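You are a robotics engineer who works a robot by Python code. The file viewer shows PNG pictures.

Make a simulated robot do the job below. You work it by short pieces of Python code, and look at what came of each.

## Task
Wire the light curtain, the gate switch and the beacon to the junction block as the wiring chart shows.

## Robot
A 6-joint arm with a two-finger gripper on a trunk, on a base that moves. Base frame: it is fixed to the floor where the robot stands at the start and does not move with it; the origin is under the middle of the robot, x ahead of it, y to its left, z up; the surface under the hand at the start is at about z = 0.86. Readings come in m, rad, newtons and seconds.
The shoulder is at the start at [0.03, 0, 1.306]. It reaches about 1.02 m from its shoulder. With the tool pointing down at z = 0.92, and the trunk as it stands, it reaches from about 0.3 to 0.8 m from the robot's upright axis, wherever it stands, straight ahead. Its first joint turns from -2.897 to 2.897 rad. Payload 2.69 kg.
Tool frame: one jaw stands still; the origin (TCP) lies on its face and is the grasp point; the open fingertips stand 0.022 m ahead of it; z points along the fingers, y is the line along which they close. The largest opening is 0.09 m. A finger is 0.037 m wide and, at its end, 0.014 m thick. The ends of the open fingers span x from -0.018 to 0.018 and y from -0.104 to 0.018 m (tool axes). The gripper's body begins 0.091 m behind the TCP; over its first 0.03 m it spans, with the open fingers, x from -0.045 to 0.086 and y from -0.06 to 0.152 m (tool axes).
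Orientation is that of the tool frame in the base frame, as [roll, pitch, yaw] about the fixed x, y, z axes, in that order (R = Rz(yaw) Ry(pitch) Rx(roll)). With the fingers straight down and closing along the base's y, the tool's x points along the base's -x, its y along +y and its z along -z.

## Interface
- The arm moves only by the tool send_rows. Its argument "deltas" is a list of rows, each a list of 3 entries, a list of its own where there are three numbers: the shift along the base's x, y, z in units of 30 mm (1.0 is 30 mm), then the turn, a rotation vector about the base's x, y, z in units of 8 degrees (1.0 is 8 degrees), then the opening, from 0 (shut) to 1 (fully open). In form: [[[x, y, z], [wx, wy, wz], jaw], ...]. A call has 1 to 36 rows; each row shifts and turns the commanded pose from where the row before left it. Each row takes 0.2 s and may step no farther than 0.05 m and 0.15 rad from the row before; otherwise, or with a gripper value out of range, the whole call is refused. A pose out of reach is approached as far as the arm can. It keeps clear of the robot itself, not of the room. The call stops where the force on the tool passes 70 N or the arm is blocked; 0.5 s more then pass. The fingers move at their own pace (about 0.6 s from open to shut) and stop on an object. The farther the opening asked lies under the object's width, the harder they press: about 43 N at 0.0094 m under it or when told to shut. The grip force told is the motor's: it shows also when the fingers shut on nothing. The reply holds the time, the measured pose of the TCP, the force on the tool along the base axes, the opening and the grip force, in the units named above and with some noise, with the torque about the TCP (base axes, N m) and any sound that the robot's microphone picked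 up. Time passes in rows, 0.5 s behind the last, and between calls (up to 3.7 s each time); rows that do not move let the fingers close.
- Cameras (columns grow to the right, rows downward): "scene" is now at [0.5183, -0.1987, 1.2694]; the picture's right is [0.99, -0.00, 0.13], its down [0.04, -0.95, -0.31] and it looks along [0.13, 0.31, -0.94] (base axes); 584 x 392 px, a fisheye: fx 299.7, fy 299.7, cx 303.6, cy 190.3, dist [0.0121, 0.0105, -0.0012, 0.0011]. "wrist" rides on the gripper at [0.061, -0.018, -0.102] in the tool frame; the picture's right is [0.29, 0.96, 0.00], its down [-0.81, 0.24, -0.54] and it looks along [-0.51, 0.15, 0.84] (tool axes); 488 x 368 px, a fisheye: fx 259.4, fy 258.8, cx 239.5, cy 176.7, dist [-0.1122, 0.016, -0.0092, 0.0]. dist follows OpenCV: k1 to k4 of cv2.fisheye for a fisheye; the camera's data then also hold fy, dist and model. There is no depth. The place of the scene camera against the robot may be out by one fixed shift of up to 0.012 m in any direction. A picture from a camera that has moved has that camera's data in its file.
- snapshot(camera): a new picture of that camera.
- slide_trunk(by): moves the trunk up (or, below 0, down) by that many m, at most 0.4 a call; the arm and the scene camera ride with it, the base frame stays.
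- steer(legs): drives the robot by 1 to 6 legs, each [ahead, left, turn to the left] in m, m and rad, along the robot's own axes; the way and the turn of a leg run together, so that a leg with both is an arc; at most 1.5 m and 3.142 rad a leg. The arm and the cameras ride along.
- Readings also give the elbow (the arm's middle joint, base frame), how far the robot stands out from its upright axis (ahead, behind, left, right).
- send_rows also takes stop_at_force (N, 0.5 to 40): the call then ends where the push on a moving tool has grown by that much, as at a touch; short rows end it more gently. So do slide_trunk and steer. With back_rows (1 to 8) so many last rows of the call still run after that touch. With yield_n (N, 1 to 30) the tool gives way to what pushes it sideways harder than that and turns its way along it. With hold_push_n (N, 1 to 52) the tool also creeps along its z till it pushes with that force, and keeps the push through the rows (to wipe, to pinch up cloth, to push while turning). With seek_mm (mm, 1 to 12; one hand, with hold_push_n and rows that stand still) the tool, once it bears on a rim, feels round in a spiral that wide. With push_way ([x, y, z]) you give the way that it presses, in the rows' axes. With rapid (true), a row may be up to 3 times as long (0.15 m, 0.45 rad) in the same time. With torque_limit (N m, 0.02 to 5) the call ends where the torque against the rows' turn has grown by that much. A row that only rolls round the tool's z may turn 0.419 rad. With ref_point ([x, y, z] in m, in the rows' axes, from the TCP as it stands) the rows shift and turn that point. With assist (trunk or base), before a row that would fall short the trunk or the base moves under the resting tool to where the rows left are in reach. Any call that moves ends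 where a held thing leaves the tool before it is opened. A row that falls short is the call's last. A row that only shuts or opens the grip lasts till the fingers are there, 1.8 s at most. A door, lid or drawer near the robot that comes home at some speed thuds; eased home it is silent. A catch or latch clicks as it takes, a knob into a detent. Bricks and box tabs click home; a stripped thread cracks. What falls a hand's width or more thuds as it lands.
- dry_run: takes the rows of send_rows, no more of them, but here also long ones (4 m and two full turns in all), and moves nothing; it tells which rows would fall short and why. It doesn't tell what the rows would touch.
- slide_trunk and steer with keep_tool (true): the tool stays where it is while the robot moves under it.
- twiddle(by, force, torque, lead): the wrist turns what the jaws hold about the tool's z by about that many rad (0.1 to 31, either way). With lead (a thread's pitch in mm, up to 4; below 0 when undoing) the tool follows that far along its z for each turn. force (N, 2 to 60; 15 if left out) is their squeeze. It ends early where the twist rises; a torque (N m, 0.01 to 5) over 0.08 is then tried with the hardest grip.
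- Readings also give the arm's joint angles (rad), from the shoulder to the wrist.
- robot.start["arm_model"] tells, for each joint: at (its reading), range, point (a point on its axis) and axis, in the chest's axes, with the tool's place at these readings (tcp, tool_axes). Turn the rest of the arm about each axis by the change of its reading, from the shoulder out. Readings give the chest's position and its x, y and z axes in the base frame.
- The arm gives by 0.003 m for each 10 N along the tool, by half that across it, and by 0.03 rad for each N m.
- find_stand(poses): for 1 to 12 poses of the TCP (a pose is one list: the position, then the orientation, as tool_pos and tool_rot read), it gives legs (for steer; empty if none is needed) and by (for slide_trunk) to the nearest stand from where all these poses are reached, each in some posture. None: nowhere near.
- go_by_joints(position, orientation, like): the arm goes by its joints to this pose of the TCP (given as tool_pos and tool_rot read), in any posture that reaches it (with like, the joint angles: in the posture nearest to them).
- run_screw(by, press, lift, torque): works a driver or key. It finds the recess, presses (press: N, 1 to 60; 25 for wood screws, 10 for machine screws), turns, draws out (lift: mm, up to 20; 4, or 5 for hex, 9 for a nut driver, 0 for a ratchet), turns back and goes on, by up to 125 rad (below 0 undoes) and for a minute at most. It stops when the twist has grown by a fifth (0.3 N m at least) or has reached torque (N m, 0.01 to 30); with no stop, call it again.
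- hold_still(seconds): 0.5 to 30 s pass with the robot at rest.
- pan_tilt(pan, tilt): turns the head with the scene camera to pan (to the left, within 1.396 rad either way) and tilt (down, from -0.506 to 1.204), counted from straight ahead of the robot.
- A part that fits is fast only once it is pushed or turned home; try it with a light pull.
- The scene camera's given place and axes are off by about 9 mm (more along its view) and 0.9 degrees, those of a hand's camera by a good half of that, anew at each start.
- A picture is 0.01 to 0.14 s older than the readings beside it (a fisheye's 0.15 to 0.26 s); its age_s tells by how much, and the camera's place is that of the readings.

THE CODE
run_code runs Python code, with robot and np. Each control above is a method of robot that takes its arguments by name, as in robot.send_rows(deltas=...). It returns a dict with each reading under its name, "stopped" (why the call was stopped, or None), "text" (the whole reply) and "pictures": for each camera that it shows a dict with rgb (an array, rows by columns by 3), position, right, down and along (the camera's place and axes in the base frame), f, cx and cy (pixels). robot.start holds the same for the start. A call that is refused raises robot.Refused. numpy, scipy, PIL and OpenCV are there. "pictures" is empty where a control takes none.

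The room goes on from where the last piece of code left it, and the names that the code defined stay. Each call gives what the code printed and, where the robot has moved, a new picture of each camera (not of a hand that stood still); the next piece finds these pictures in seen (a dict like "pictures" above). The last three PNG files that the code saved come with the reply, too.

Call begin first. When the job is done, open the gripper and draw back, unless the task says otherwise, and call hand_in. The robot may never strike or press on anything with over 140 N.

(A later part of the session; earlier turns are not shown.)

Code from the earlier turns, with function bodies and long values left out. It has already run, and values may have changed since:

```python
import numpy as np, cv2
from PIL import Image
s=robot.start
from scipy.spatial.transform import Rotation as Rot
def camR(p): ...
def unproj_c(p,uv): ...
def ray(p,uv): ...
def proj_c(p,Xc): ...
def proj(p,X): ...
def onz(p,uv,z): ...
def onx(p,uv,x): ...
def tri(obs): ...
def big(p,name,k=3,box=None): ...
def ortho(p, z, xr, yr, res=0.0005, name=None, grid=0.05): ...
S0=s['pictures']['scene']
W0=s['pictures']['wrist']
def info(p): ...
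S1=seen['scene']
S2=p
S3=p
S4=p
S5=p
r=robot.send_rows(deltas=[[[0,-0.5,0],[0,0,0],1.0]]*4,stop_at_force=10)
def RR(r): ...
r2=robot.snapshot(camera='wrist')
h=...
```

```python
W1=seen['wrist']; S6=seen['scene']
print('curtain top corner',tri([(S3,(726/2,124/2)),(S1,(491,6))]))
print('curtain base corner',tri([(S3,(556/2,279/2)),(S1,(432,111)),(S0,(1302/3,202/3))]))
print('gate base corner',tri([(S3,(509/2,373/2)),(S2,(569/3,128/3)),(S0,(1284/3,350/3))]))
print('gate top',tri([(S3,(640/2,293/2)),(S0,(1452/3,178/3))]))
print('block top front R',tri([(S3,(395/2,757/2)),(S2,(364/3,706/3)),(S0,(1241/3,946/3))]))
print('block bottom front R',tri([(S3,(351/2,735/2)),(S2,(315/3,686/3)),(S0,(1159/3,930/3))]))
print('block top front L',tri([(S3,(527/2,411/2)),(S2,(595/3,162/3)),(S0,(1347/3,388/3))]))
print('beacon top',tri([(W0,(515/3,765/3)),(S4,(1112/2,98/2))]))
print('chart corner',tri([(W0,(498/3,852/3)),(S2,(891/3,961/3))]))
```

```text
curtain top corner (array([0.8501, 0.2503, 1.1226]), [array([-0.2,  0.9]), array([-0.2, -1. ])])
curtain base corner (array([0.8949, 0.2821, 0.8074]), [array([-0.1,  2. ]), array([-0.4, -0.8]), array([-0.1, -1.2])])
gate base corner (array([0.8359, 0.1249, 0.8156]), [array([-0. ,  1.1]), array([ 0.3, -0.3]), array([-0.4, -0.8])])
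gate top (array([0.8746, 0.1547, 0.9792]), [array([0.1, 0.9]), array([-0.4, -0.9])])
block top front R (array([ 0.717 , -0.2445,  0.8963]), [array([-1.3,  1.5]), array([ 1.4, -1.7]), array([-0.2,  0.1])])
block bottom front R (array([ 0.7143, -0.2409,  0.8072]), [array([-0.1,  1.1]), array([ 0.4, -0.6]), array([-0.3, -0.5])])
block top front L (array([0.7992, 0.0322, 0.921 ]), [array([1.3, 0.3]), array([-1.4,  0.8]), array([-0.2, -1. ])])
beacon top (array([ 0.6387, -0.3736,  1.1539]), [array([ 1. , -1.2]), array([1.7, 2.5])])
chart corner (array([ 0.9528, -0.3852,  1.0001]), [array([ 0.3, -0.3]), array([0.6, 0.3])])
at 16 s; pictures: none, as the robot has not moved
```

```python
D=np.deg2rad
def Rt(yaw,tilt=0,roll=0):
    return (Rot.from_euler('z',yaw,degrees=True)*Rot.from_euler('x',roll,degrees=True)*Rot.from_euler('y',-tilt,degrees=True)).as_matrix()@np.diag([-1.,1,-1])
BY=-18.0
def B(u,v,z): 
    a=D(BY); return np.array([u*np.cos(a)-v*np.sin(a),u*np.sin(a)+v*np.cos(a),z])
def toB(X):
    a=D(BY); X=np.array(X); return np.stack([X[...,0]*np.cos(a)+X[...,1]*np.sin(a),-X[...,0]*np.sin(a)+X[...,1]*np.cos(a),X[...,2]],-1)
last=h; JAW=1.0
def state():
    global last
    last=robot.hold_still(seconds=0.5); return last
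def rows_to(p0,R0,p1,R1,jaw,step=0.03,astep=0.1,nmin=1):
    dp=np.array(p1)-p0; rv=Rot.from_matrix(R1@R0.T).as_rotvec()
    n=int(max(nmin,np.ceil(np.linalg.norm(dp)/step),np.ceil(np.linalg.norm(rv)/astep)))
    return [[(dp/n/0.03).tolist(),(rv/n/D(8)).tolist(),float(jaw)] for _ in range(n)]
def brief(r):
    return f"t={r['time']} pos={r['tool_pos']} rot={r['tool_rot']} F={r['wrist_force']} T={r['ft_torque']} w={r['grip_width']} ff={r['finger_force']} stop={r['stopped']}"
def send(rows,**kw):
    global last
    for i in range(0,len(rows),36):
        last=robot.send_rows(deltas=rows[i:i+36],**kw)
        if last['stopped']: print('STOPPED:',last['stopped']); break
        for ln in last['text'].split('\n'):
            if any(w in ln.lower() for w in('sound','click','thud','short','heard','crack')): print('  >>',ln)
    return last
def goto(p,R=None,jaw=None,step=0.03,astep=0.1,**kw):
    global JAW
    if jaw is not None: JAW=jaw
    p0=np.array(last['tool_pos']); R0=RR(last)
    if R is None: R=R0
    return send(rows_to(p0,R0,p,R,JAW,step,astep),**kw)
def dry(p,R):
    p0=np.array(last['tool_pos']); R0=RR(last)
    return robot.dry_run(deltas=rows_to(p0,R0,p,R,JAW,0.08,0.3))['text']
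VIEWS=[]
def look(tag=''):
    st=state()
    w=robot.snapshot(camera='wrist')['pictures']['wrist']; sc=robot.snapshot(camera='scene')['pictures']['scene']
    v=dict(tag=tag,w=w,s=sc,p=np.array(st['tool_pos']),R=RR(st),pt=st['head pan, tilt'],q=st['joint angles'],r=st)
    VIEWS.append(v); return v
def sheet(ims,name,cols=3,k=1):
    h=max(i.shape[0] for i in ims); w=max(i.shape[1] for i in ims); rows=(len(ims)+cols-1)//cols
    S=np.zeros((rows*h,cols*w,3),np.uint8)
    for n,i in enumerate(ims): S[n//cols*h:n//cols*h+i.shape[0],n%cols*w:n%cols*w+i.shape[1]]=i
    im=Image.fromarray(S)
    if k!=1: im=im.resize((int(im.width*k),int(im.height*k)),Image.LANCZOS)
    im.save(name)
robot.pan_tilt(pan=-0.3,tilt=0.0)
look('a')
poses=[(B(0.52,-0.15,1.15),Rt(-18,0)),(B(0.52,-0.1,1.05),Rt(-18,20)),(B(0.52,0.05,1.05),Rt(-40,10))]
for p,R in poses:
    print(dry(p,R))
    r=goto(p,R); print(brief(r)); v=look('cal'); print(v['p']-p, Rot.from_matrix(v['R']@R.T).as_rotvec(), v['R'].T@(v['w']['position']-v['p']))
sheet([v[c]['rgb'] for v in VIEWS[1:] for c in 'sw'],'a.png',2,1.3)
```

```text
every row is in reach
t=19.0 pos=[0.4482, -0.3003, 1.1506] rot=[-3.138, 0.0, 2.833] F=[-0.3, -0.2, -0.5] T=[0.05, 0.03, 0.0] w=0.0899 ff=0.0 stop=None
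[0.0001 0.0027 0.0036] [-0.0003  0.0011 -0.0014] [ 0.0608 -0.018  -0.1002]
would fall short: row 2 (row 2: the arm can't take that pose from this posture; short by 0.006 m and 0.017 rad; another posture of the arm reaches the last pose; with assist the robot looks for a place from which the rows are in reach)
  >> out of reach, approached as far as the arm can: row 4 (row 4: the arm can't take that pose from this posture; short by 0.006 m and 0.017 rad)
t=21.9 pos=[0.464, -0.2593, 1.0523] rot=[3.141, 0.328, 2.829] F=[-0.2, -0.3, -0.3] T=[0.0, -0.02, -0.04] w=0.0899 ff=0.0 stop=None
[ 0.0004 -0.0035  0.0024] [0.0088 0.0193 0.0024] [ 0.0613 -0.0175 -0.1022]
every row is in reach
t=25.1 pos=[0.5087, -0.1143, 1.0494] rot=[-3.134, 0.181, 2.447] F=[0.9, 1.0, -0.3] T=[0.04, 0.01, 0.04] w=0.0899 ff=0.0 stop=None
[-0.0014 -0.0012 -0.0006] [-0.0099 -0.0002  0.0022] [ 0.0605 -0.0185 -0.102 ]
at 26 s; pictures: scene, wrist, a.png
```

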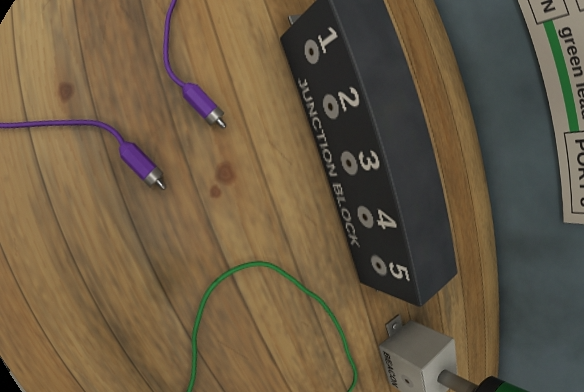

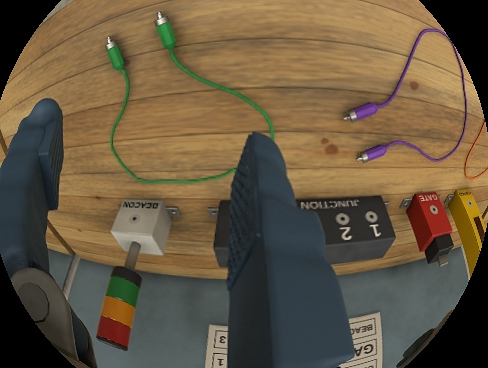

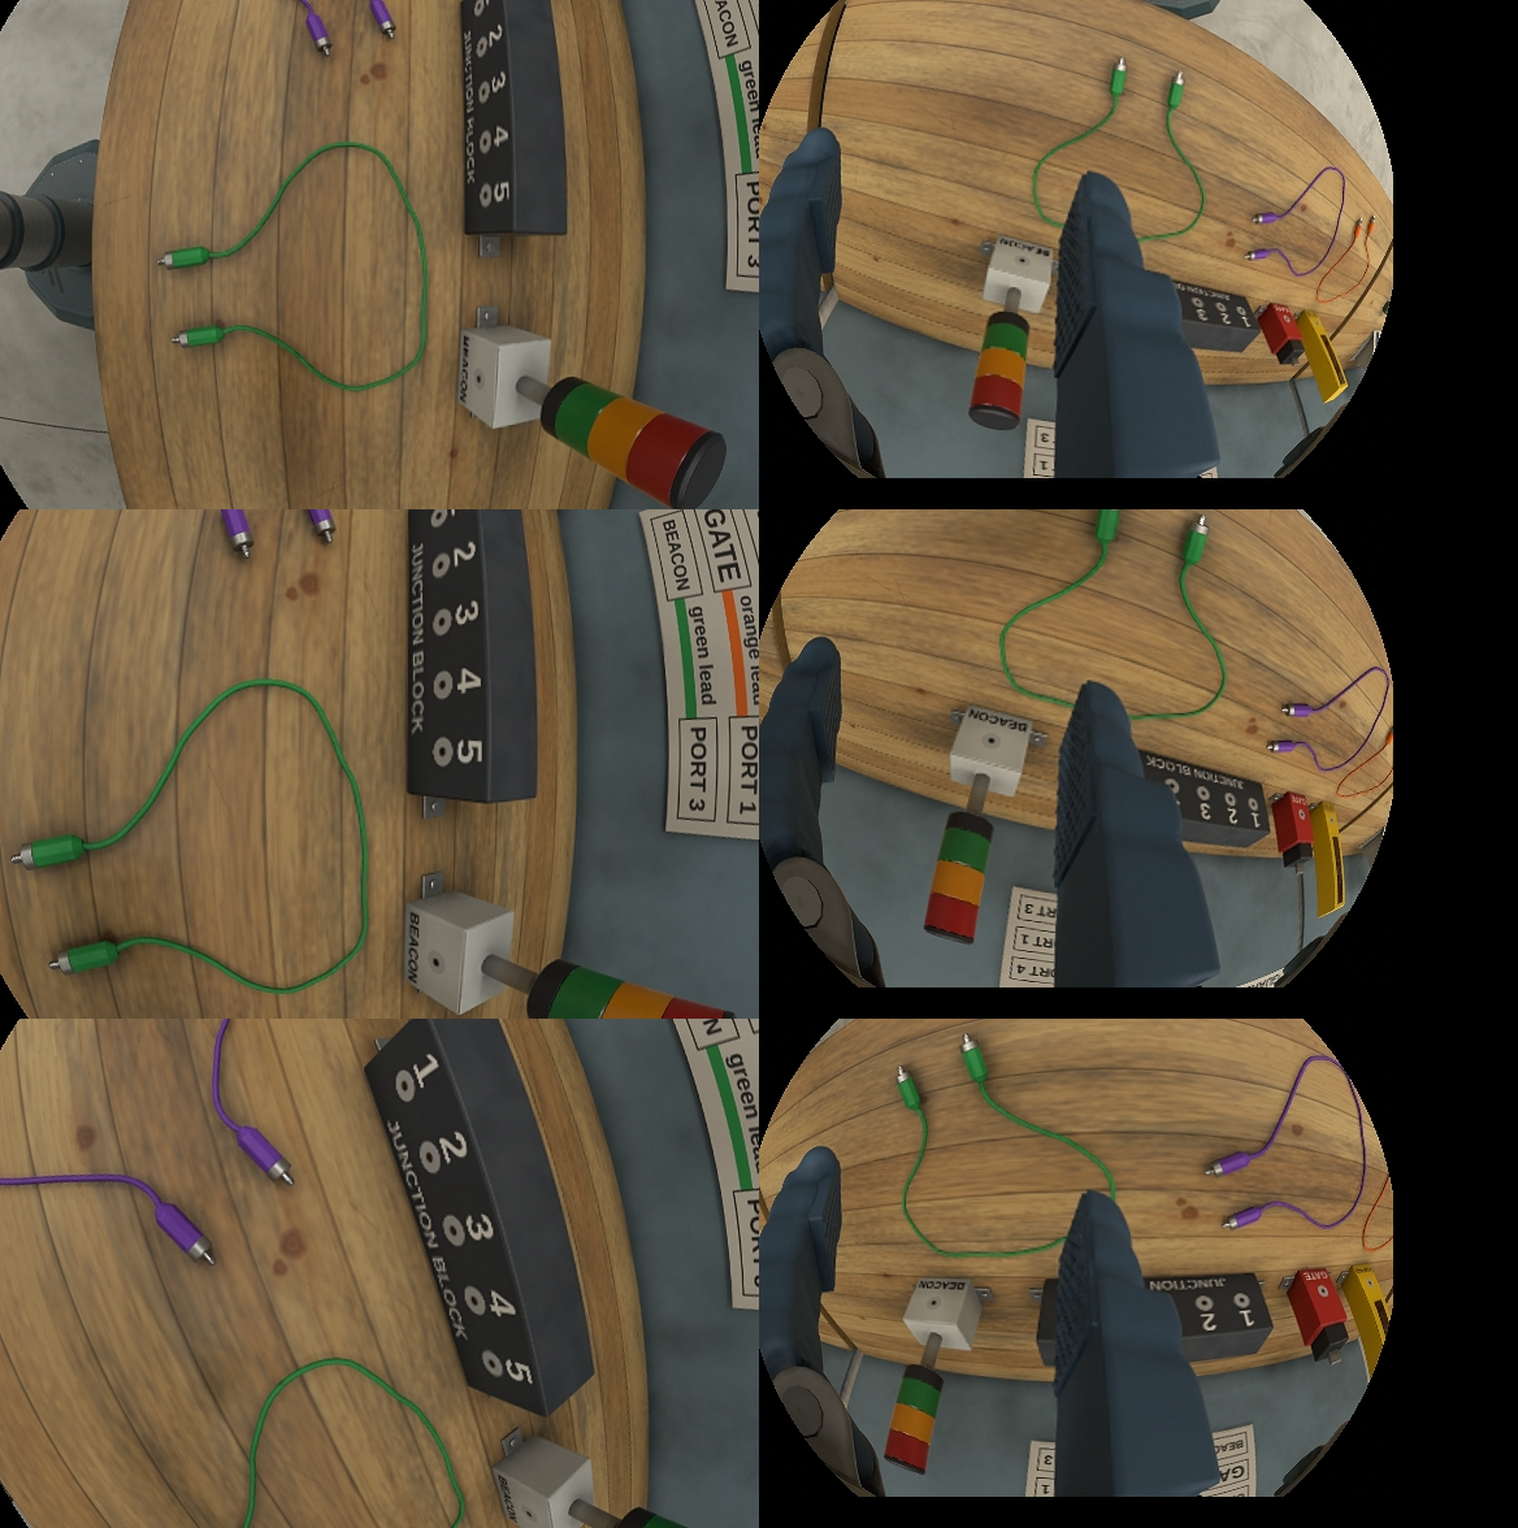

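```python
from scipy.optimize import least_squares
AM=s['arm_model']; AT=np.array(AM['at']); RNG=np.array(AM['range']); PT=np.array(AM['point']); AX=np.array(AM['axis'])
def fk(q,chest,CA=np.eye(3),pts=False):
    R=np.eye(3); t=np.zeros(3); P=[]
    for i in range(7):
        P.append(chest+CA@(R@PT[i]+t))
        if i==2: continue
        a=AX[i]/np.linalg.norm(AX[i]); Ri=Rot.from_rotvec(a*(q[i]-AT[i])).as_matrix()
        t=t+R@(PT[i]-Ri@PT[i]); R=R@Ri
    p=chest+CA@(R@np.array(AM['tcp'])+t); Rr=CA@R@np.array(AM['tool_axes']).T
    return (p,Rr,np.array(P)) if pts else (p,Rr)
IDX=[0,1,3,4,5,6]
def ik(p,R,chest,q0,CA=np.eye(3)):
    def f(x):
        q=np.zeros(7); q[IDX]=x; pp,Rr=fk(q,chest,CA)
        return np.r_[pp-p,0.3*Rot.from_matrix(Rr@R.T).as_rotvec()]
    x0=np.clip(np.array(q0)[IDX],RNG[IDX,0]+1e-3,RNG[IDX,1]-1e-3)
    o=least_squares(f,x0,bounds=(RNG[IDX,0],RNG[IDX,1])); q=np.zeros(7); q[IDX]=o.x
    return q,np.linalg.norm(o.fun)
for v in VIEWS:
    r=v['r']; p,R=fk(r['joint angles'],np.array(r['chest position']),np.array(r['chest axes']).T)
    print(r['joint angles'],p-v['p'],r['chest position'])
for cz in (1.306,1.1,0.95):
  print('chest',cz)
  for nm,v_ in (('curtain',0.49),('gate',0.355),('p1',0.22),('p4',0.07),('beacon',-0.155)):
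    for tilt in (20,35):
        q,e=ik(B(0.70,v_,0.91),Rt(-18,tilt),np.array([0,0,cz]),[0,0.8,0,1.5,0,0.6,0])
        print(nm,tilt,np.round(q,2),round(e,4))
```

```text
[0.712, 0.653, 0.0, 1.45, 0.0, 1.038, -0.712] [-0.0036  0.0022  0.0034] [0.003, -0.0027, 1.3063]
[0.623, 0.503, 0.0, 1.901, -0.003, 0.735, -0.304] [-0.0039  0.0018  0.0014] [0.0026, -0.002, 1.3063]
[0.581, 0.604, 0.0, 2.19, 1.264, 0.091, -1.515] [-0.0038  0.0012  0.0026] [0.0026, -0.0018, 1.3063]
[0.188, 0.621, 0.0, 2.117, -0.365, 0.262, 0.852] [-0.0018  0.0015  0.0012] [0.0044, -0.0018, 1.3058]
chest 1.306
curtain 20 [-0.37  1.65  0.    0.3  -0.27  0.93  0.81] 0.0
curtain 35 [-0.41  1.46  0.    0.8  -0.81  0.55  1.36] 0.0
gate 20 [-0.21  1.3   0.    1.09 -0.38  0.48  0.84] 0.0
gate 35 [-0.26  1.26  0.    1.29 -1.39  0.32  1.86] 0.0
p1 20 [-0.03  1.18  0.    1.37 -0.42  0.28  0.73] 0.0
p1 35 [-0.06  1.17  0.    1.55  0.94 -0.26 -0.62] 0.0
p4 20 [ 0.21  1.13  0.    1.51 -0.22  0.15  0.31] 0.0
p4 35 [ 0.2   1.13  0.    1.68  0.23 -0.28 -0.13] 0.0
beacon 20 [ 0.59  1.16  0.    1.43  0.41  0.23 -0.66] 0.0
beacon 35 [ 0.61  1.15  0.    1.61 -0.7  -0.26  0.44] 0.0
chest 1.1
curtain 20 [-0.36  1.22  0.    0.65 -0.25  1.01  0.79] 0.0
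curtain 35 [-0.41  1.08  0.    1.01 -0.65  0.68  1.16] 0.0
gate 20 [-0.21  0.95  0.    1.2  -0.27  0.7   0.7 ] 0.0
gate 35 [-0.25  0.88  0.    1.44 -0.84  0.43  1.27] 0.0
p1 20 [-0.02  0.82  0.    1.47 -0.22  0.53  0.51] 0.0
p1 35 [-0.06  0.76  0.    1.69 -1.06  0.24  1.36] 0.0
p4 20 [ 0.21  0.75  0.    1.61 -0.08  0.44  0.17] 0.0
p4 35 [ 0.2   0.7   0.    1.82 -1.31  0.06  1.4 ] 0.0
beacon 20 [ 0.59  0.79  0.    1.53  0.19  0.49 -0.43] 0.0
beacon 35 [ 0.61  0.74  0.    1.74 -1.99 -0.18  1.75] 0.0
chest 0.95
curtain 20 [-0.36  1.24  0.    0.2  -0.22  1.43  0.68] 0.001
curtain 35 [-0.41  0.93  0.    0.89 -0.5   0.9   0.96] 0.0
gate 20 [-0.21  0.8   0.    1.07 -0.21  0.98  0.62] 0.0
gate 35 [-0.25  0.69  0.    1.35 -0.54  0.64  0.93] 0.0
p1 20 [-0.02  0.64  0.    1.36 -0.15  0.82  0.43] 0.0
p1 35 [-0.06  0.55  0.    1.61 -0.48  0.46  0.75] 0.0
p4 20 [ 0.21  0.56  0.    1.5  -0.05  0.74  0.13] 0.0
p4 35 [ 0.2   0.47  0.    1.74 -0.19  0.33  0.27] 0.0
beacon 20 [ 0.59  0.61  0.    1.42  0.13  0.78 -0.35] 0.0
beacon 35 [ 0.61  0.52  0.    1.66  0.43  0.41 -0.65] 0.0
at 26 s; pictures: none, as the robot has not moved
```

```python
last=robot.slide_trunk(by=-0.3,keep_tool=True); print(last['text'])
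look('cal')
poses=[(B(0.55,0.12,1.02),Rt(-18,25)),(B(0.55,0.3,1.05),Rt(-10,15)),(B(0.55,0.42,1.02),Rt(-18,30))]
n0=len(VIEWS)
for p,R in poses:
    t=dry(p,R); print(t)
    if 'every row' not in t: break
    r=goto(p,R); print(brief(r)); v=look('cal'); print(v['p']-p, Rot.from_matrix(v['R']@R.T).as_rotvec(), v['R'].T@(v['w']['position']-v['p']),v['q'])
sheet([v[c]['rgb'] for v in VIEWS[n0:] for c in 'sw'],'a.png',2,1.3)
```

```text
time: 30.6
tool_pos: [0.5088, -0.1141, 1.0495]
tool_rot: [-3.134, 0.181, 2.447]
wrist_force: [0.4, -0.1, -0.6]
ft_torque: [-0.01, 0.0, 0.01]
grip_width: 0.0899
finger_force: 0.1
joint angles: [0.188, 0.14, 0.0, 1.861, -0.112, 0.988, 0.56]
elbow: [0.1256, -0.0191, 1.4067]
trunk travel left (down, up): [-0.075, 0.465]
robot x, y, heading: [-0.0002, 0.0013, 0.001]
stands out: [0.631, 0.27, 0.27, 0.27]
chest position: [0.0026, -0.0004, 1.0072]
chest axes: [[1.0, 0.0, -0.0022], [0.0, 1.0, 0.0004], [0.0022, -0.0004, 1.0]]
head pan, tilt: [-0.302, -0.002]
every row is in reach
t=32.7 pos=[0.5601, -0.056, 1.0207] rot=[-3.141, 0.431, 2.826] F=[0.0, 0.4, -0.5] T=[0.0, -0.01, 0.01] w=0.0899 ff=0.1 stop=None
[0.     0.     0.0006] [ 0.003   0.0046 -0.0028] [ 0.0604 -0.0161 -0.1007] [0.056, 0.143, 0.0, 1.99, -0.192, 0.597, 0.398]
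every row is in reach
t=35.1 pos=[0.6155, 0.1175, 1.0474] rot=[3.14, 0.267, 2.966] F=[0.0, 1.1, 0.1] T=[-0.01, 0.02, 0.03] w=0.0899 ff=0.0 stop=None
[ 0.      0.0025 -0.0026] [ 0.0016 -0.0056 -0.0004] [ 0.0594 -0.0181 -0.1031] [-0.241, 0.342, 0.0, 1.595, -0.126, 0.96, 0.475]
every row is in reach
t=37.1 pos=[0.6529, 0.2308, 1.0207] rot=[-3.135, 0.524, 2.83] F=[-0.3, 0.0, -0.4] T=[-0.01, 0.02, 0.03] w=0.0899 ff=0.1 stop=None
[0.0014 0.001  0.0006] [-0.0047  0.0011 -0.0002] [ 0.0611 -0.0195 -0.1022] [-0.482, 0.466, 0.0, 1.548, -0.517, 0.813, 1.096]
at 38 s; pictures: scene, wrist, a.png
```

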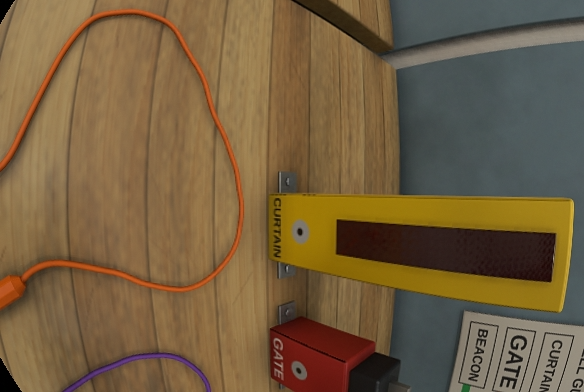

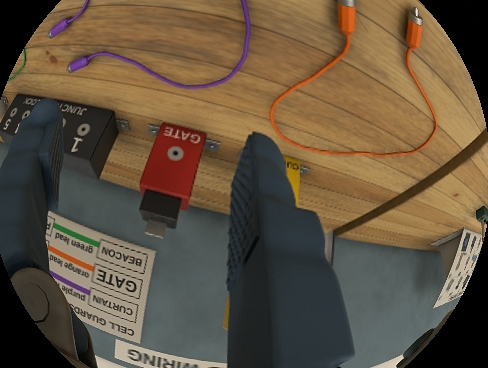

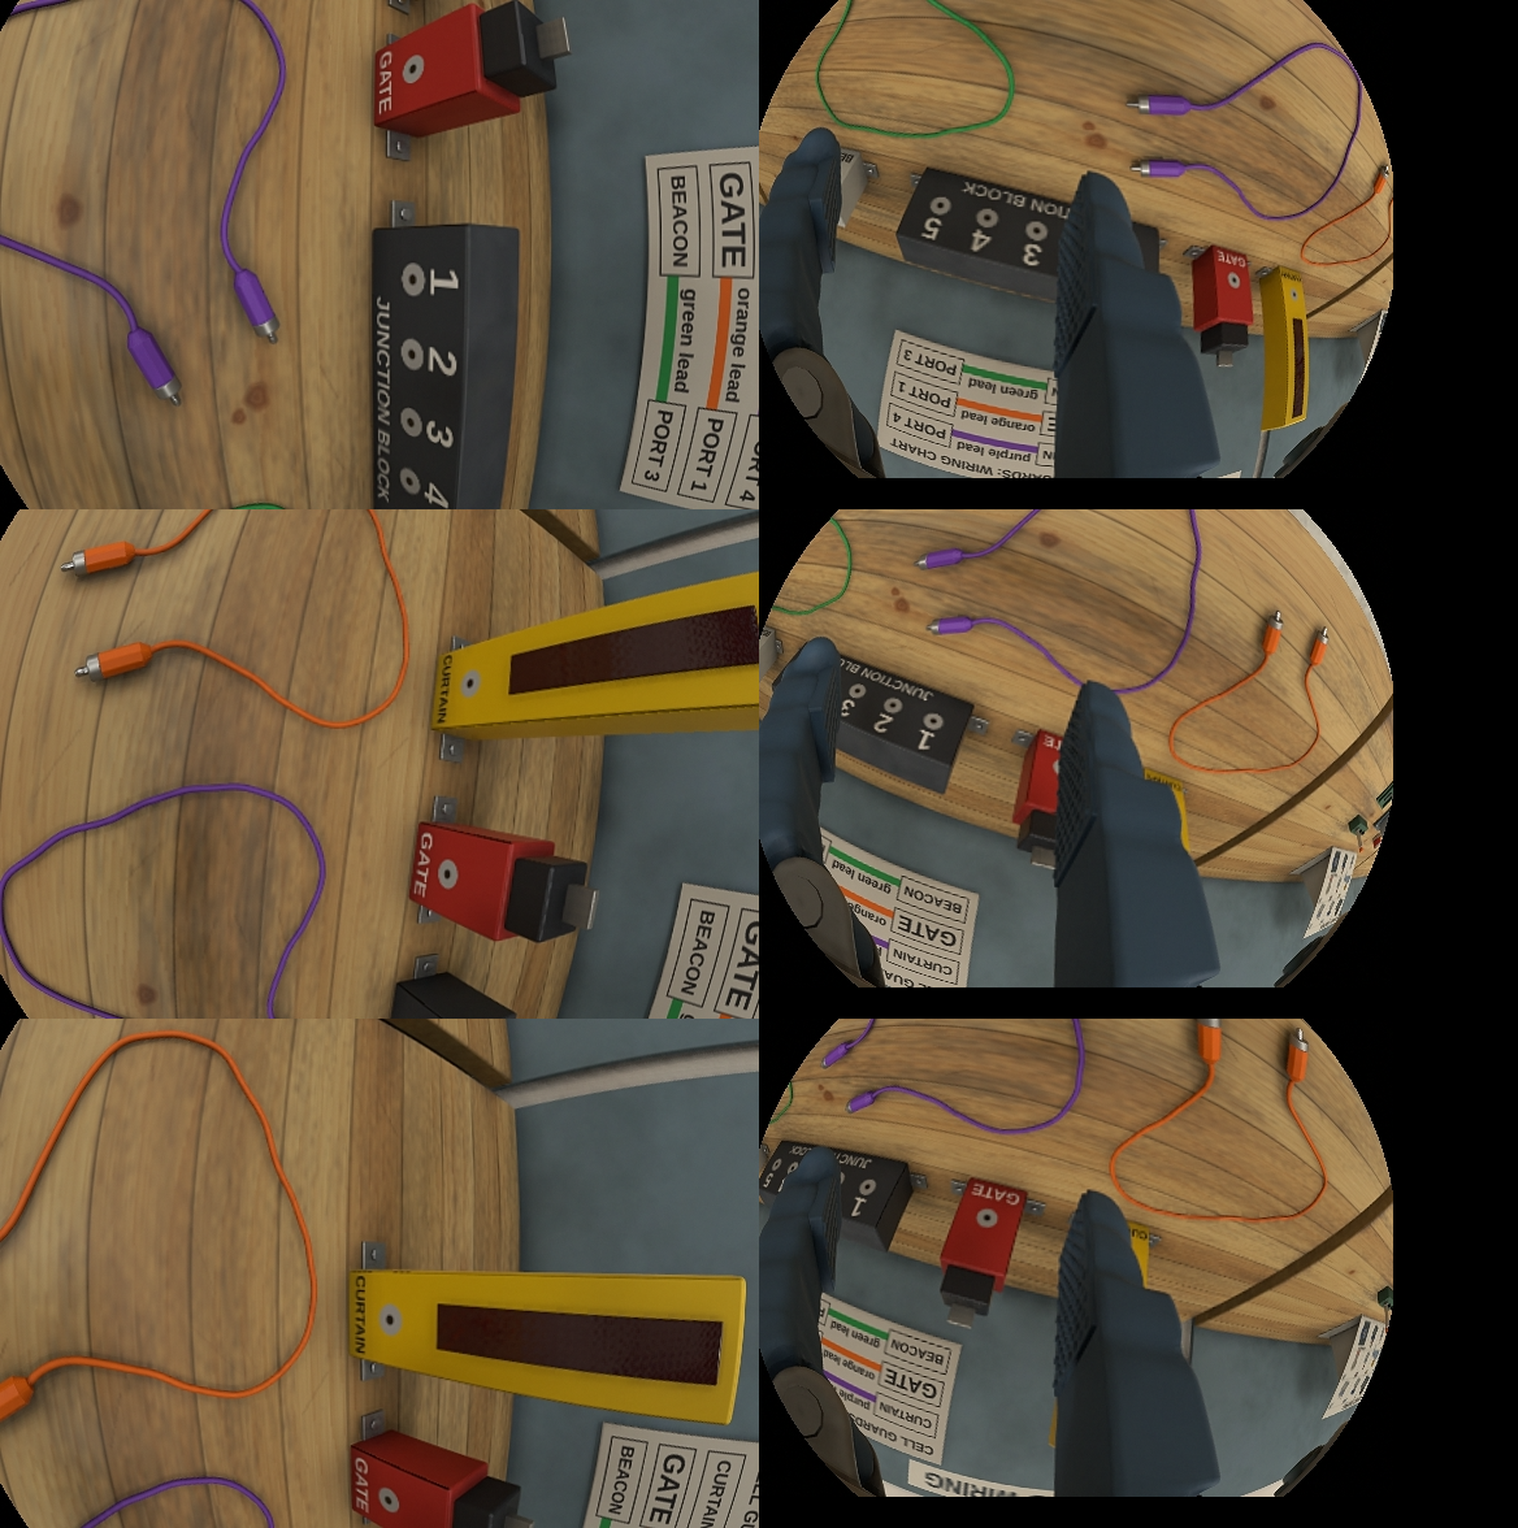

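```python
poses=[(B(0.60,0.52,0.96),Rt(-18,40)),(B(0.60,0.40,0.96),Rt(-18,40)),(B(0.60,0.27,0.96),Rt(-18,35)),(B(0.60,0.14,0.96),Rt(-18,30)),(B(0.60,-0.02,0.96),Rt(-18,30)),(B(0.60,-0.11,0.96),Rt(-18,30)),(B(0.60,-0.26,0.96),Rt(-18,30))]
n0=len(VIEWS)
for p,R in poses:
    t=dry(p,R)
    if 'every row' not in t: print(t); break
    r=goto(p,R); v=look('cal'); print(v['p']-p, Rot.from_matrix(v['R']@R.T).as_rotvec(), v['R'].T@(v['w']['position']-v['p']),v['q'],r['wrist_force'])
sheet([v['s']['rgb'] for v in VIEWS[n0:]],'a.png',3,1)
sheet([v['w']['rgb'] for v in VIEWS[n0:]],'b.png',3,1)
```

```text
[-0.0018 -0.0025 -0.0013] [ 0.0048  0.0059 -0.0001] [ 0.0597 -0.0175 -0.1023] [-0.565, 0.738, 0.0, 1.304, -0.777, 0.773, 1.363] [-0.9, 0.1, 0.1]
[ 0.0002 -0.0029  0.0018] [ 0.0002 -0.001  -0.0011] [ 0.0616 -0.0168 -0.1021] [-0.435, 0.543, 0.0, 1.66, -0.915, 0.585, 1.443] [-1.3, 0.9, 0.6]
[-0.0008  0.0019 -0.0002] [-0.0027 -0.0014  0.0031] [ 0.0613 -0.0179 -0.102 ] [-0.23, 0.393, 0.0, 1.88, -0.775, 0.442, 1.183] [0.6, 0.0, -0.2]
[-0.0001  0.0013 -0.0032] [ 0.0017 -0.002  -0.0001] [ 0.0603 -0.0176 -0.1039] [0.03, 0.305, 0.0, 1.984, -0.398, 0.367, 0.623] [-0.7, -0.9, 0.2]
[ 0.0025 -0.0016  0.003 ] [ 0.0017 -0.002  -0.0001] [ 0.0607 -0.0178 -0.102 ] [0.382, 0.271, 0.0, 2.025, 0.112, 0.323, -0.164] [0.7, -1.3, 0.8]
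[-0.0025  0.0011  0.0017] [ 0.0025 -0.0023  0.0004] [ 0.0602 -0.0167 -0.1015] [0.572, 0.291, 0.0, 1.997, 0.375, 0.363, -0.576] [-0.9, 0.1, 0.0]
[ 0.0005 -0.0004 -0.0021] [-0.0025  0.0025 -0.0002] [ 0.0608 -0.0178 -0.1013] [0.85, 0.424, 0.0, 1.803, 0.539, 0.515, -0.956] [0.0, 1.0, 0.0]
at 53 s; pictures: scene, wrist, a.png, b.png
```

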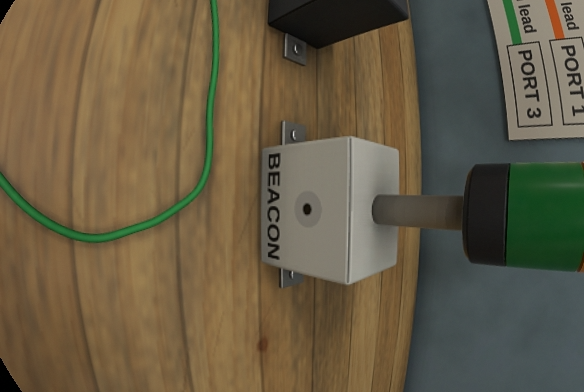

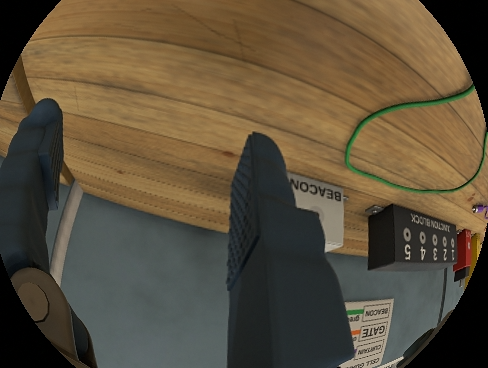

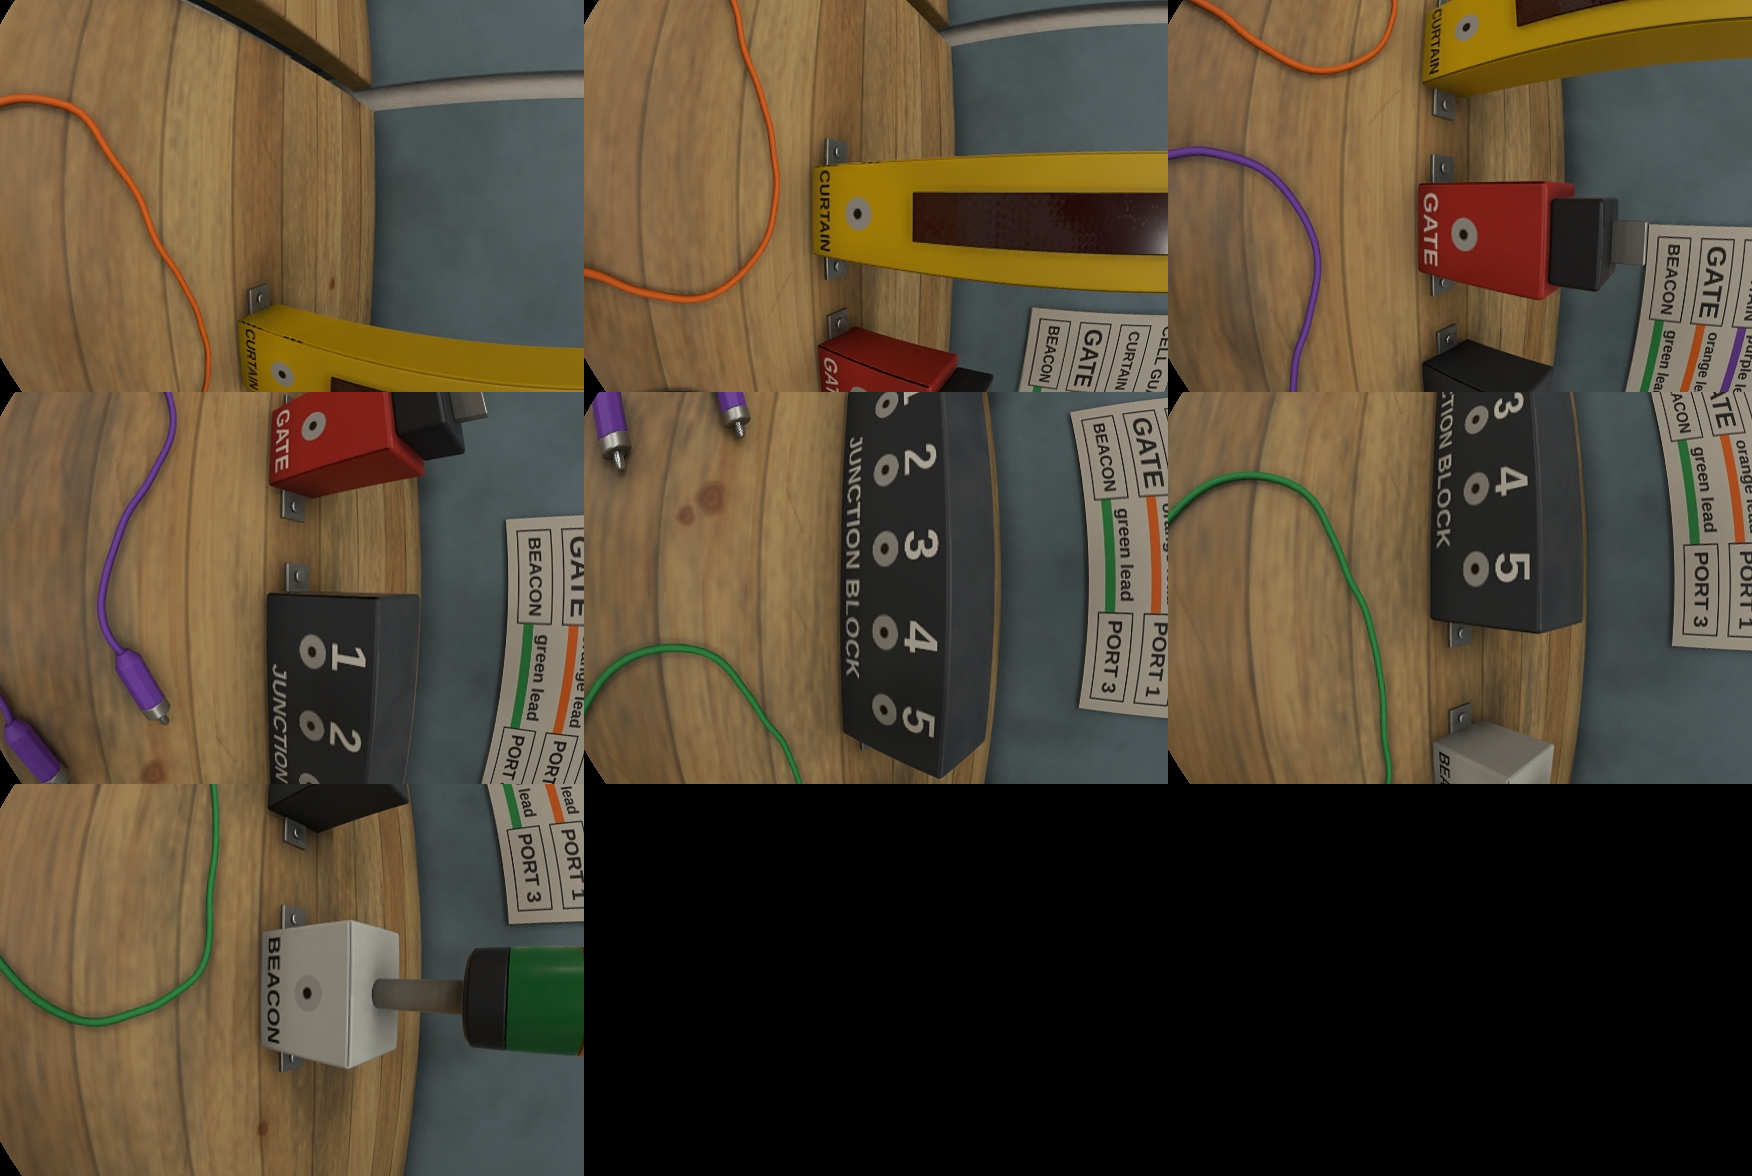

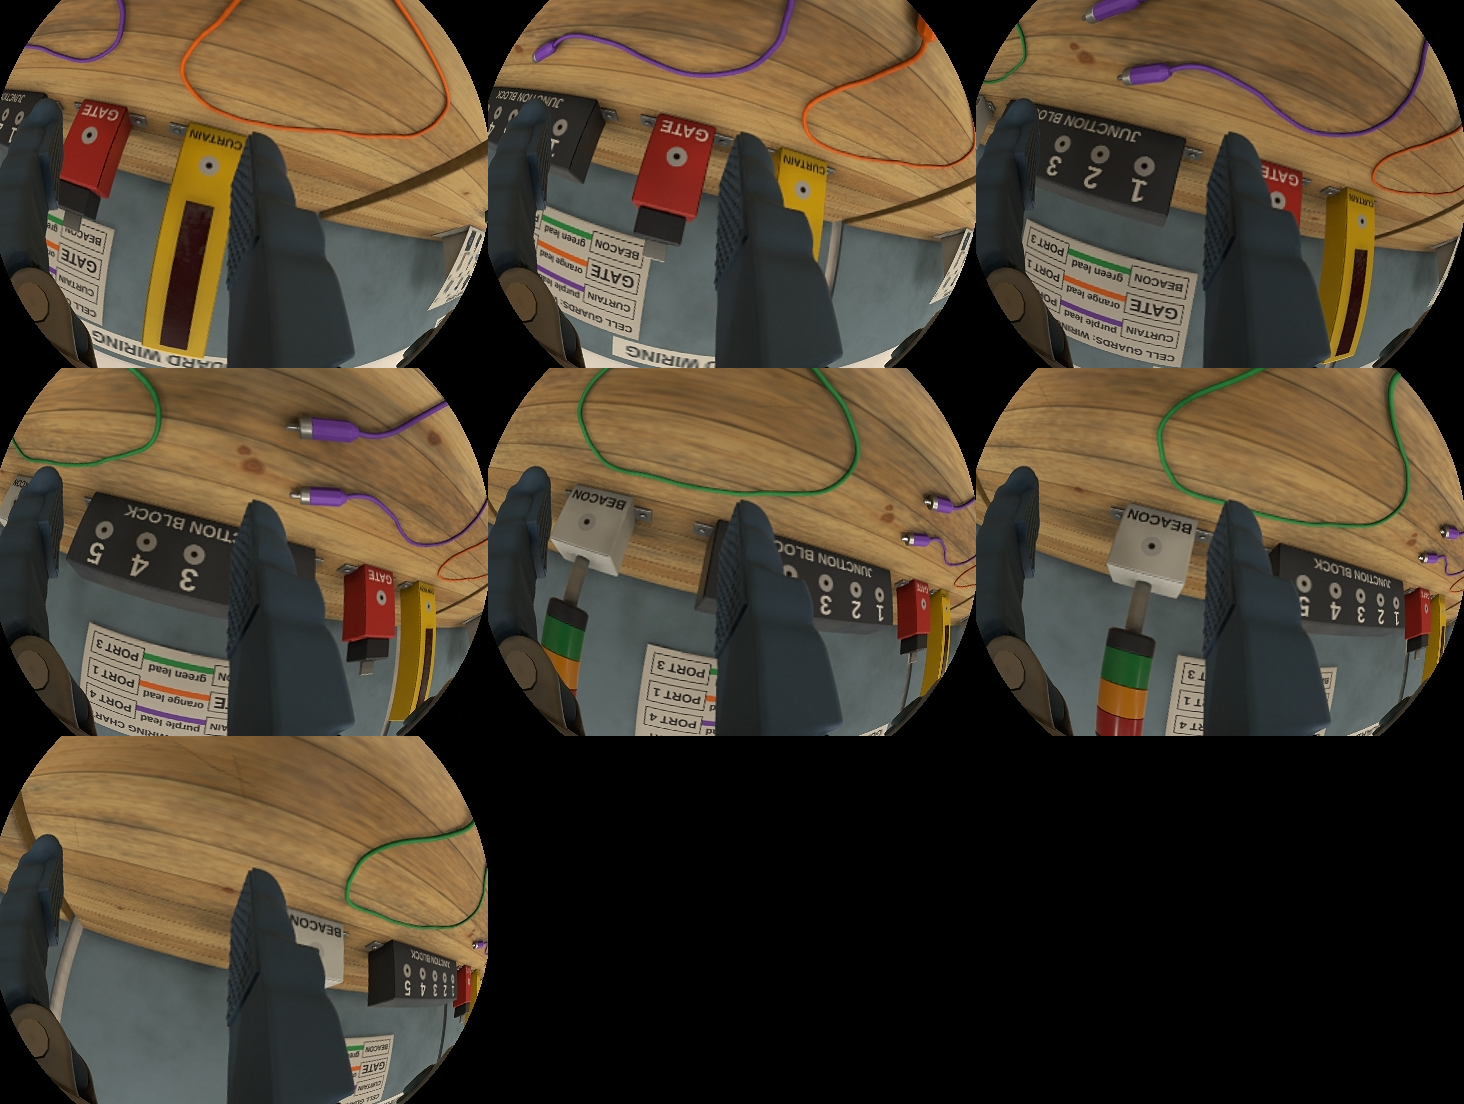

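```python
n0=len(VIEWS)
poses=[(B(0.52,-0.05,1.05),Rt(-18,10),(-0.3,0.35)),(B(0.50,0.12,1.02),Rt(30,10),(0.0,0.35)),(B(0.50,0.25,1.0),Rt(70,0),(0.3,0.35)),(B(0.52,0.3,1.05),Rt(0,0),(-0.5,0.5)),(B(0.50,0.2,1.0),Rt(-70,0),(0.0,0.2)),(B(0.47,0.1,0.98),Rt(-100,10),(0.5,0.5))]
for p,R,pt in poses:
    t=dry(p,R)
    if 'every row' not in t: print(t); break
    r=goto(p,R); robot.pan_tilt(pan=pt[0],tilt=pt[1]); v=look('cal'); print(v['p']-p, Rot.from_matrix(v['R']@R.T).as_rotvec(), v['R'].T@(v['w']['position']-v['p']),v['q'],r['wrist_force'])
sheet([v['s']['rgb'] for v in VIEWS[n0:]],'a.png',3,1)
sheet([v['w']['rgb'] for v in VIEWS[n0:]],'b.png',3,1)
```

```text
[0.0015 0.0009 0.0003] [0.0026 0.0029 0.0008] [ 0.0606 -0.0175 -0.1019] [0.443, 0.14, 0.0, 1.855, 0.028, 0.974, -0.145] [-0.2, 0.3, 0.4]
[-0.0007 -0.0009  0.0001] [-0.0008  0.0002 -0.0021] [ 0.0621 -0.0181 -0.1012] [0.14, 0.154, 0.0, 1.925, 0.134, 0.927, -0.735] [0.8, 0.4, -0.3]
[ 0.0005 -0.0012  0.0003] [-0.0023  0.0025  0.0049] [ 0.0601 -0.0181 -0.1023] [-0.155, 0.349, 0.0, 1.698, -0.002, 1.093, -1.072] [0.4, 0.2, -0.4]
[-0.0003  0.0012 -0.0022] [-0.0046 -0.006  -0.0026] [ 0.0611 -0.0178 -0.1025] [-0.225, 0.405, 0.0, 1.475, -0.007, 1.251, 0.23] [0.0, 0.6, -0.1]
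[ 0.0001  0.0007 -0.0001] [-0.0031  0.0027  0.0041] [ 0.0631 -0.0187 -0.1021] [-0.073, 0.3, 0.0, 1.768, -0.003, 1.075, 1.293] [-0.2, 1.1, 0.1]
[ 0.0004 -0.0006  0.0021] [-0.0025 -0.0001 -0.0012] [ 0.0626 -0.0192 -0.1008] [0.019, 0.208, 0.0, 1.967, -0.208, 1.004, 1.843] [-0.2, 0.1, 0.1]
at 79 s; pictures: scene, wrist, a.png, b.png
```

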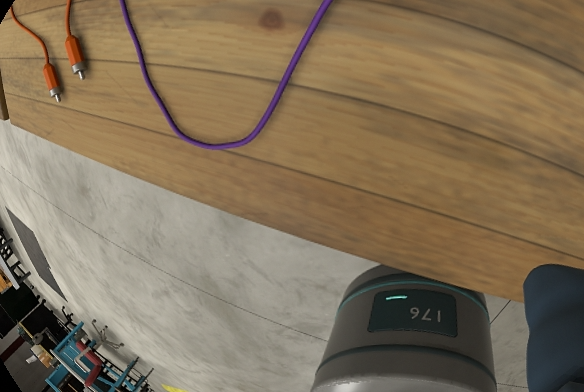

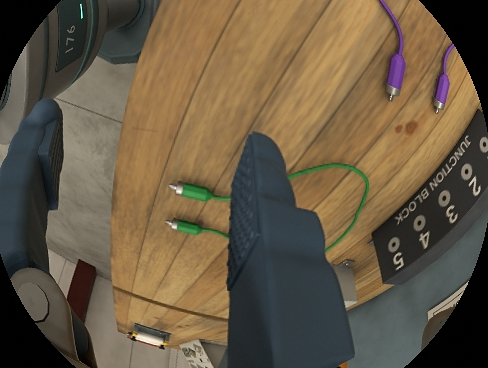

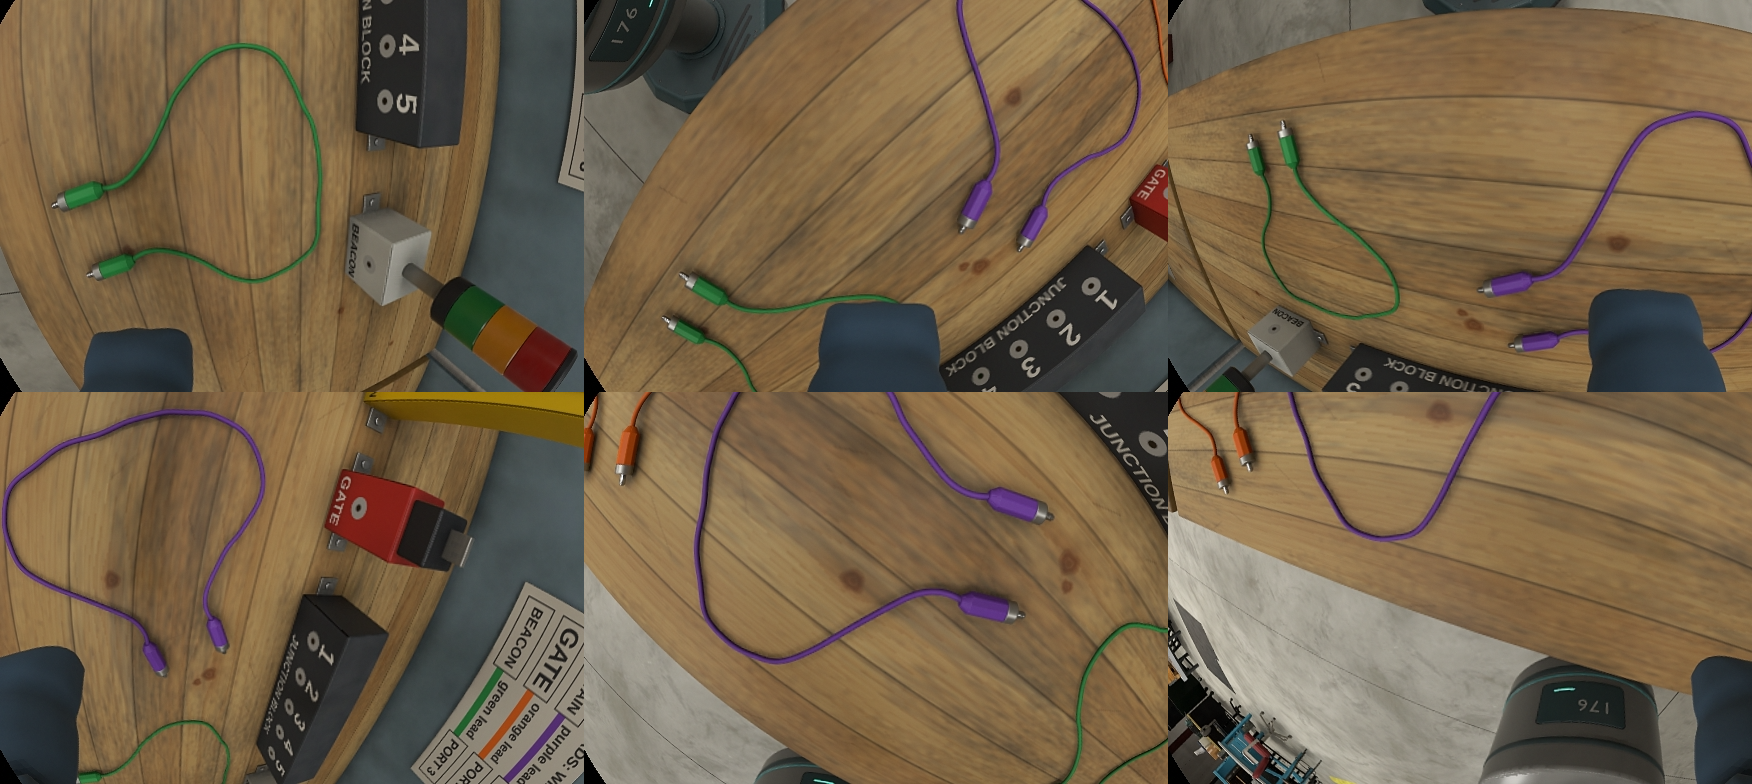

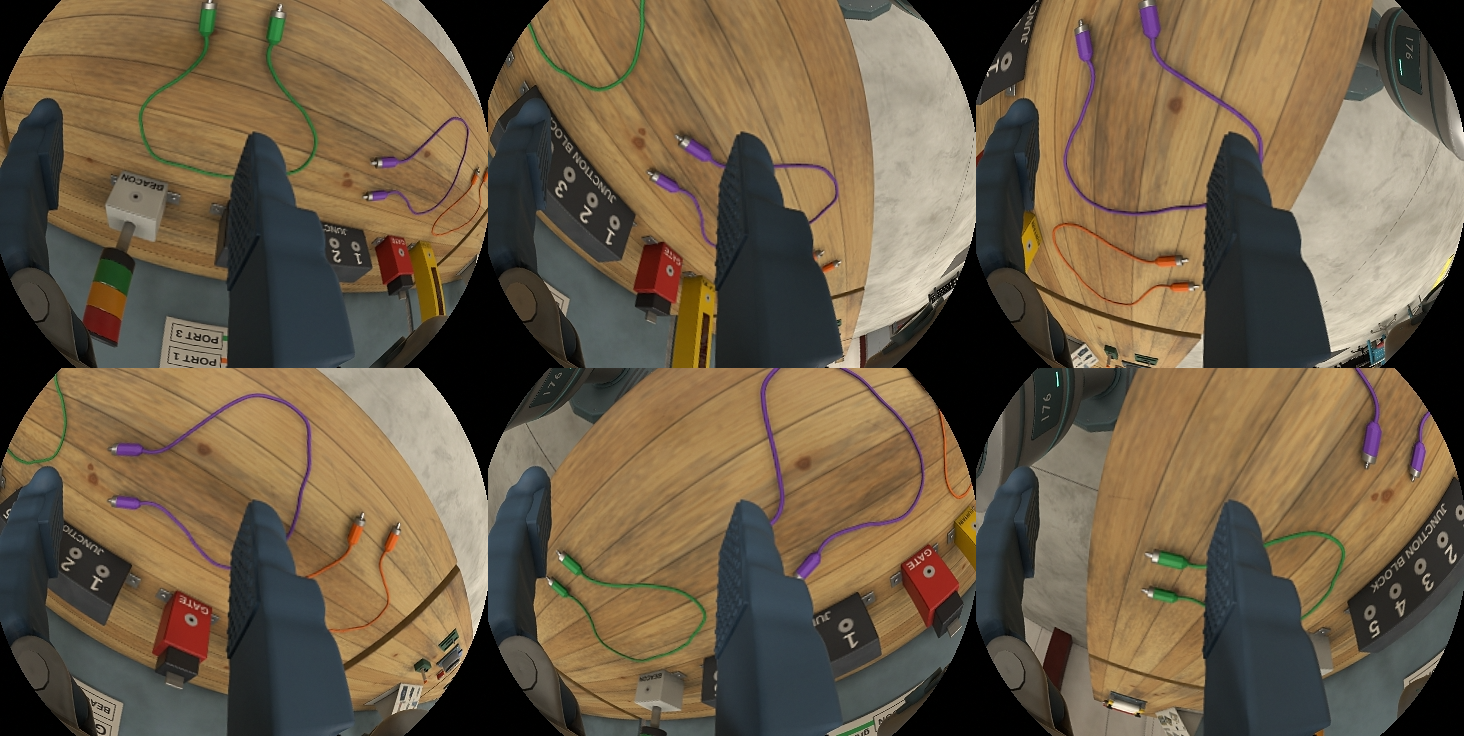

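```python
print(len(VIEWS)); 
for i,v in enumerate(VIEWS): print(i,toB(v['p']),v['pt'])
V=VIEWS
SOCK={}
obs={'cur':[(V[8]['s'],(282,374)),(V[9]['s'],(274,214)),(V[10]['s'],(298,27)),(V[8]['w'],(209,165)),(V[9]['w'],(315,189))],
'gate':[(V[10]['s'],(295,234)),(V[11]['s'],(313,34)),(V[8]['w'],(89,135)),(V[9]['w'],(189,156))],
'p1':[(V[11]['s'],(311,260)),(V[10]['w'],(168,166)),(V[9]['w'],(72,127)),(V[3]['s'],(311,51))],
'p2':[(V[11]['s'],(311,334)),(V[10]['w'],(124,154)),(V[12]['s'],(302,77))],
'p3':[(V[12]['s'],(301,157)),(V[10]['w'],(86,144)),(V[11]['w'],(194,186)),(V[13]['s'],(309,27))],
'p4':[(V[12]['s'],(300,240)),(V[11]['w'],(146,173)),(V[13]['s'],(308,96))],
'p5':[(V[12]['s'],(300,317)),(V[11]['w'],(104,162)),(V[13]['s'],(307,177))],
'bea':[(V[14]['s'],(307,209)),(V[13]['w'],(175,178)),(V[12]['w'],(99,153))]}
for k,o in obs.items():
    X,e=tri(o); SOCK[k]=X; print(k,X,toB(X),e)
```

```text
21
0 [ 0.6044 -0.2327  1.2077] [-0.302, -0.002]
1 [ 0.5192 -0.1474  1.1536] [-0.302, -0.002]
2 [ 0.5214 -0.1032  1.0524] [-0.302, -0.002]
3 [0.519  0.0485 1.0494] [-0.302, -0.002]
4 [0.5191 0.0487 1.0492] [-0.302, -0.002]
5 [0.55   0.12   1.0206] [-0.302, -0.002]
6 [0.5492 0.3024 1.0474] [-0.302, -0.002]
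7 [0.551  0.4214 1.0206] [-0.302, -0.002]
8 [0.5991 0.517  0.9587] [-0.302, -0.002]
9 [0.6011 0.3973 0.9618] [-0.302, -0.002]
10 [0.5987 0.2716 0.9598] [-0.302, -0.002]
11 [0.5995 0.1412 0.9568] [-0.302, -0.002]
12 [ 0.6029 -0.0207  0.963 ] [-0.302, -0.002]
13 [ 0.5972 -0.1097  0.9617] [-0.302, -0.002]
14 [ 0.6006 -0.2602  0.9579] [-0.302, -0.002]
15 [ 0.5211 -0.0486  1.0503] [-0.302, 0.351]
16 [0.4996 0.1189 1.0201] [0.0, 0.351]
17 [0.5008 0.2491 1.0003] [0.3, 0.351]
18 [0.5194 0.301  1.0478] [-0.501, 0.499]
19 [0.4998 0.2007 0.9999] [0.0, 0.201]
20 [0.4706 0.0996 0.9821] [0.497, 0.499]
cur [0.8574 0.2511 0.9085] [0.7379 0.5037 0.9085] [array([-1.2, -0.4]), array([-1.6, -6.5]), array([ 0.9, -7.6]), array([-3.6, -1.2]), array([-4.8, -0.6])]
gate [0.8157 0.1157 0.9058] [0.74   0.3621 0.9058] [array([ 1.6, -3.4]), array([ 2.2, -3.1]), array([ 0.6, -1.7]), array([-3.6, -1.5])]
p1 [ 0.7649 -0.0213  0.9068] [0.7341 0.2161 0.9068] [array([ 0.5, -1.3]), array([-3.4, -3.4]), array([-0.5, -1.1]), array([ 1.9, -6.4])]
p2 [ 0.7517 -0.0694  0.9061] [0.7363 0.1662 0.9061] [array([ 1.6, -1.5]), array([-1.4, -2.2]), array([ 1.5, -2. ])]
p3 [ 0.736  -0.1162  0.9066] [0.7359 0.117  0.9066] [array([ 2.9, -4.7]), array([ 0.8, -1.3]), array([-4.2, -2.6]), array([ 1.8, -2.6])]
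p4 [ 0.7199 -0.1642  0.9055] [0.7354 0.0663 0.9055] [array([ 2.1, -2.6]), array([-2. , -2.7]), array([ 1.6, -2. ])]
p5 [ 0.7025 -0.2113  0.9067] [0.7335 0.0161 0.9067] [array([ 1.6, -0.2]), array([-1.1, -2.5]), array([ 2.3, -2.9])]
bea [ 0.6459 -0.3691  0.9093] [ 0.7284 -0.1514  0.9093] [array([ 3.4, -6.3]), array([-1.7, -2.3]), array([-1.2, -0.3])]
at 79 s; pictures: none, as the robot has not moved
```

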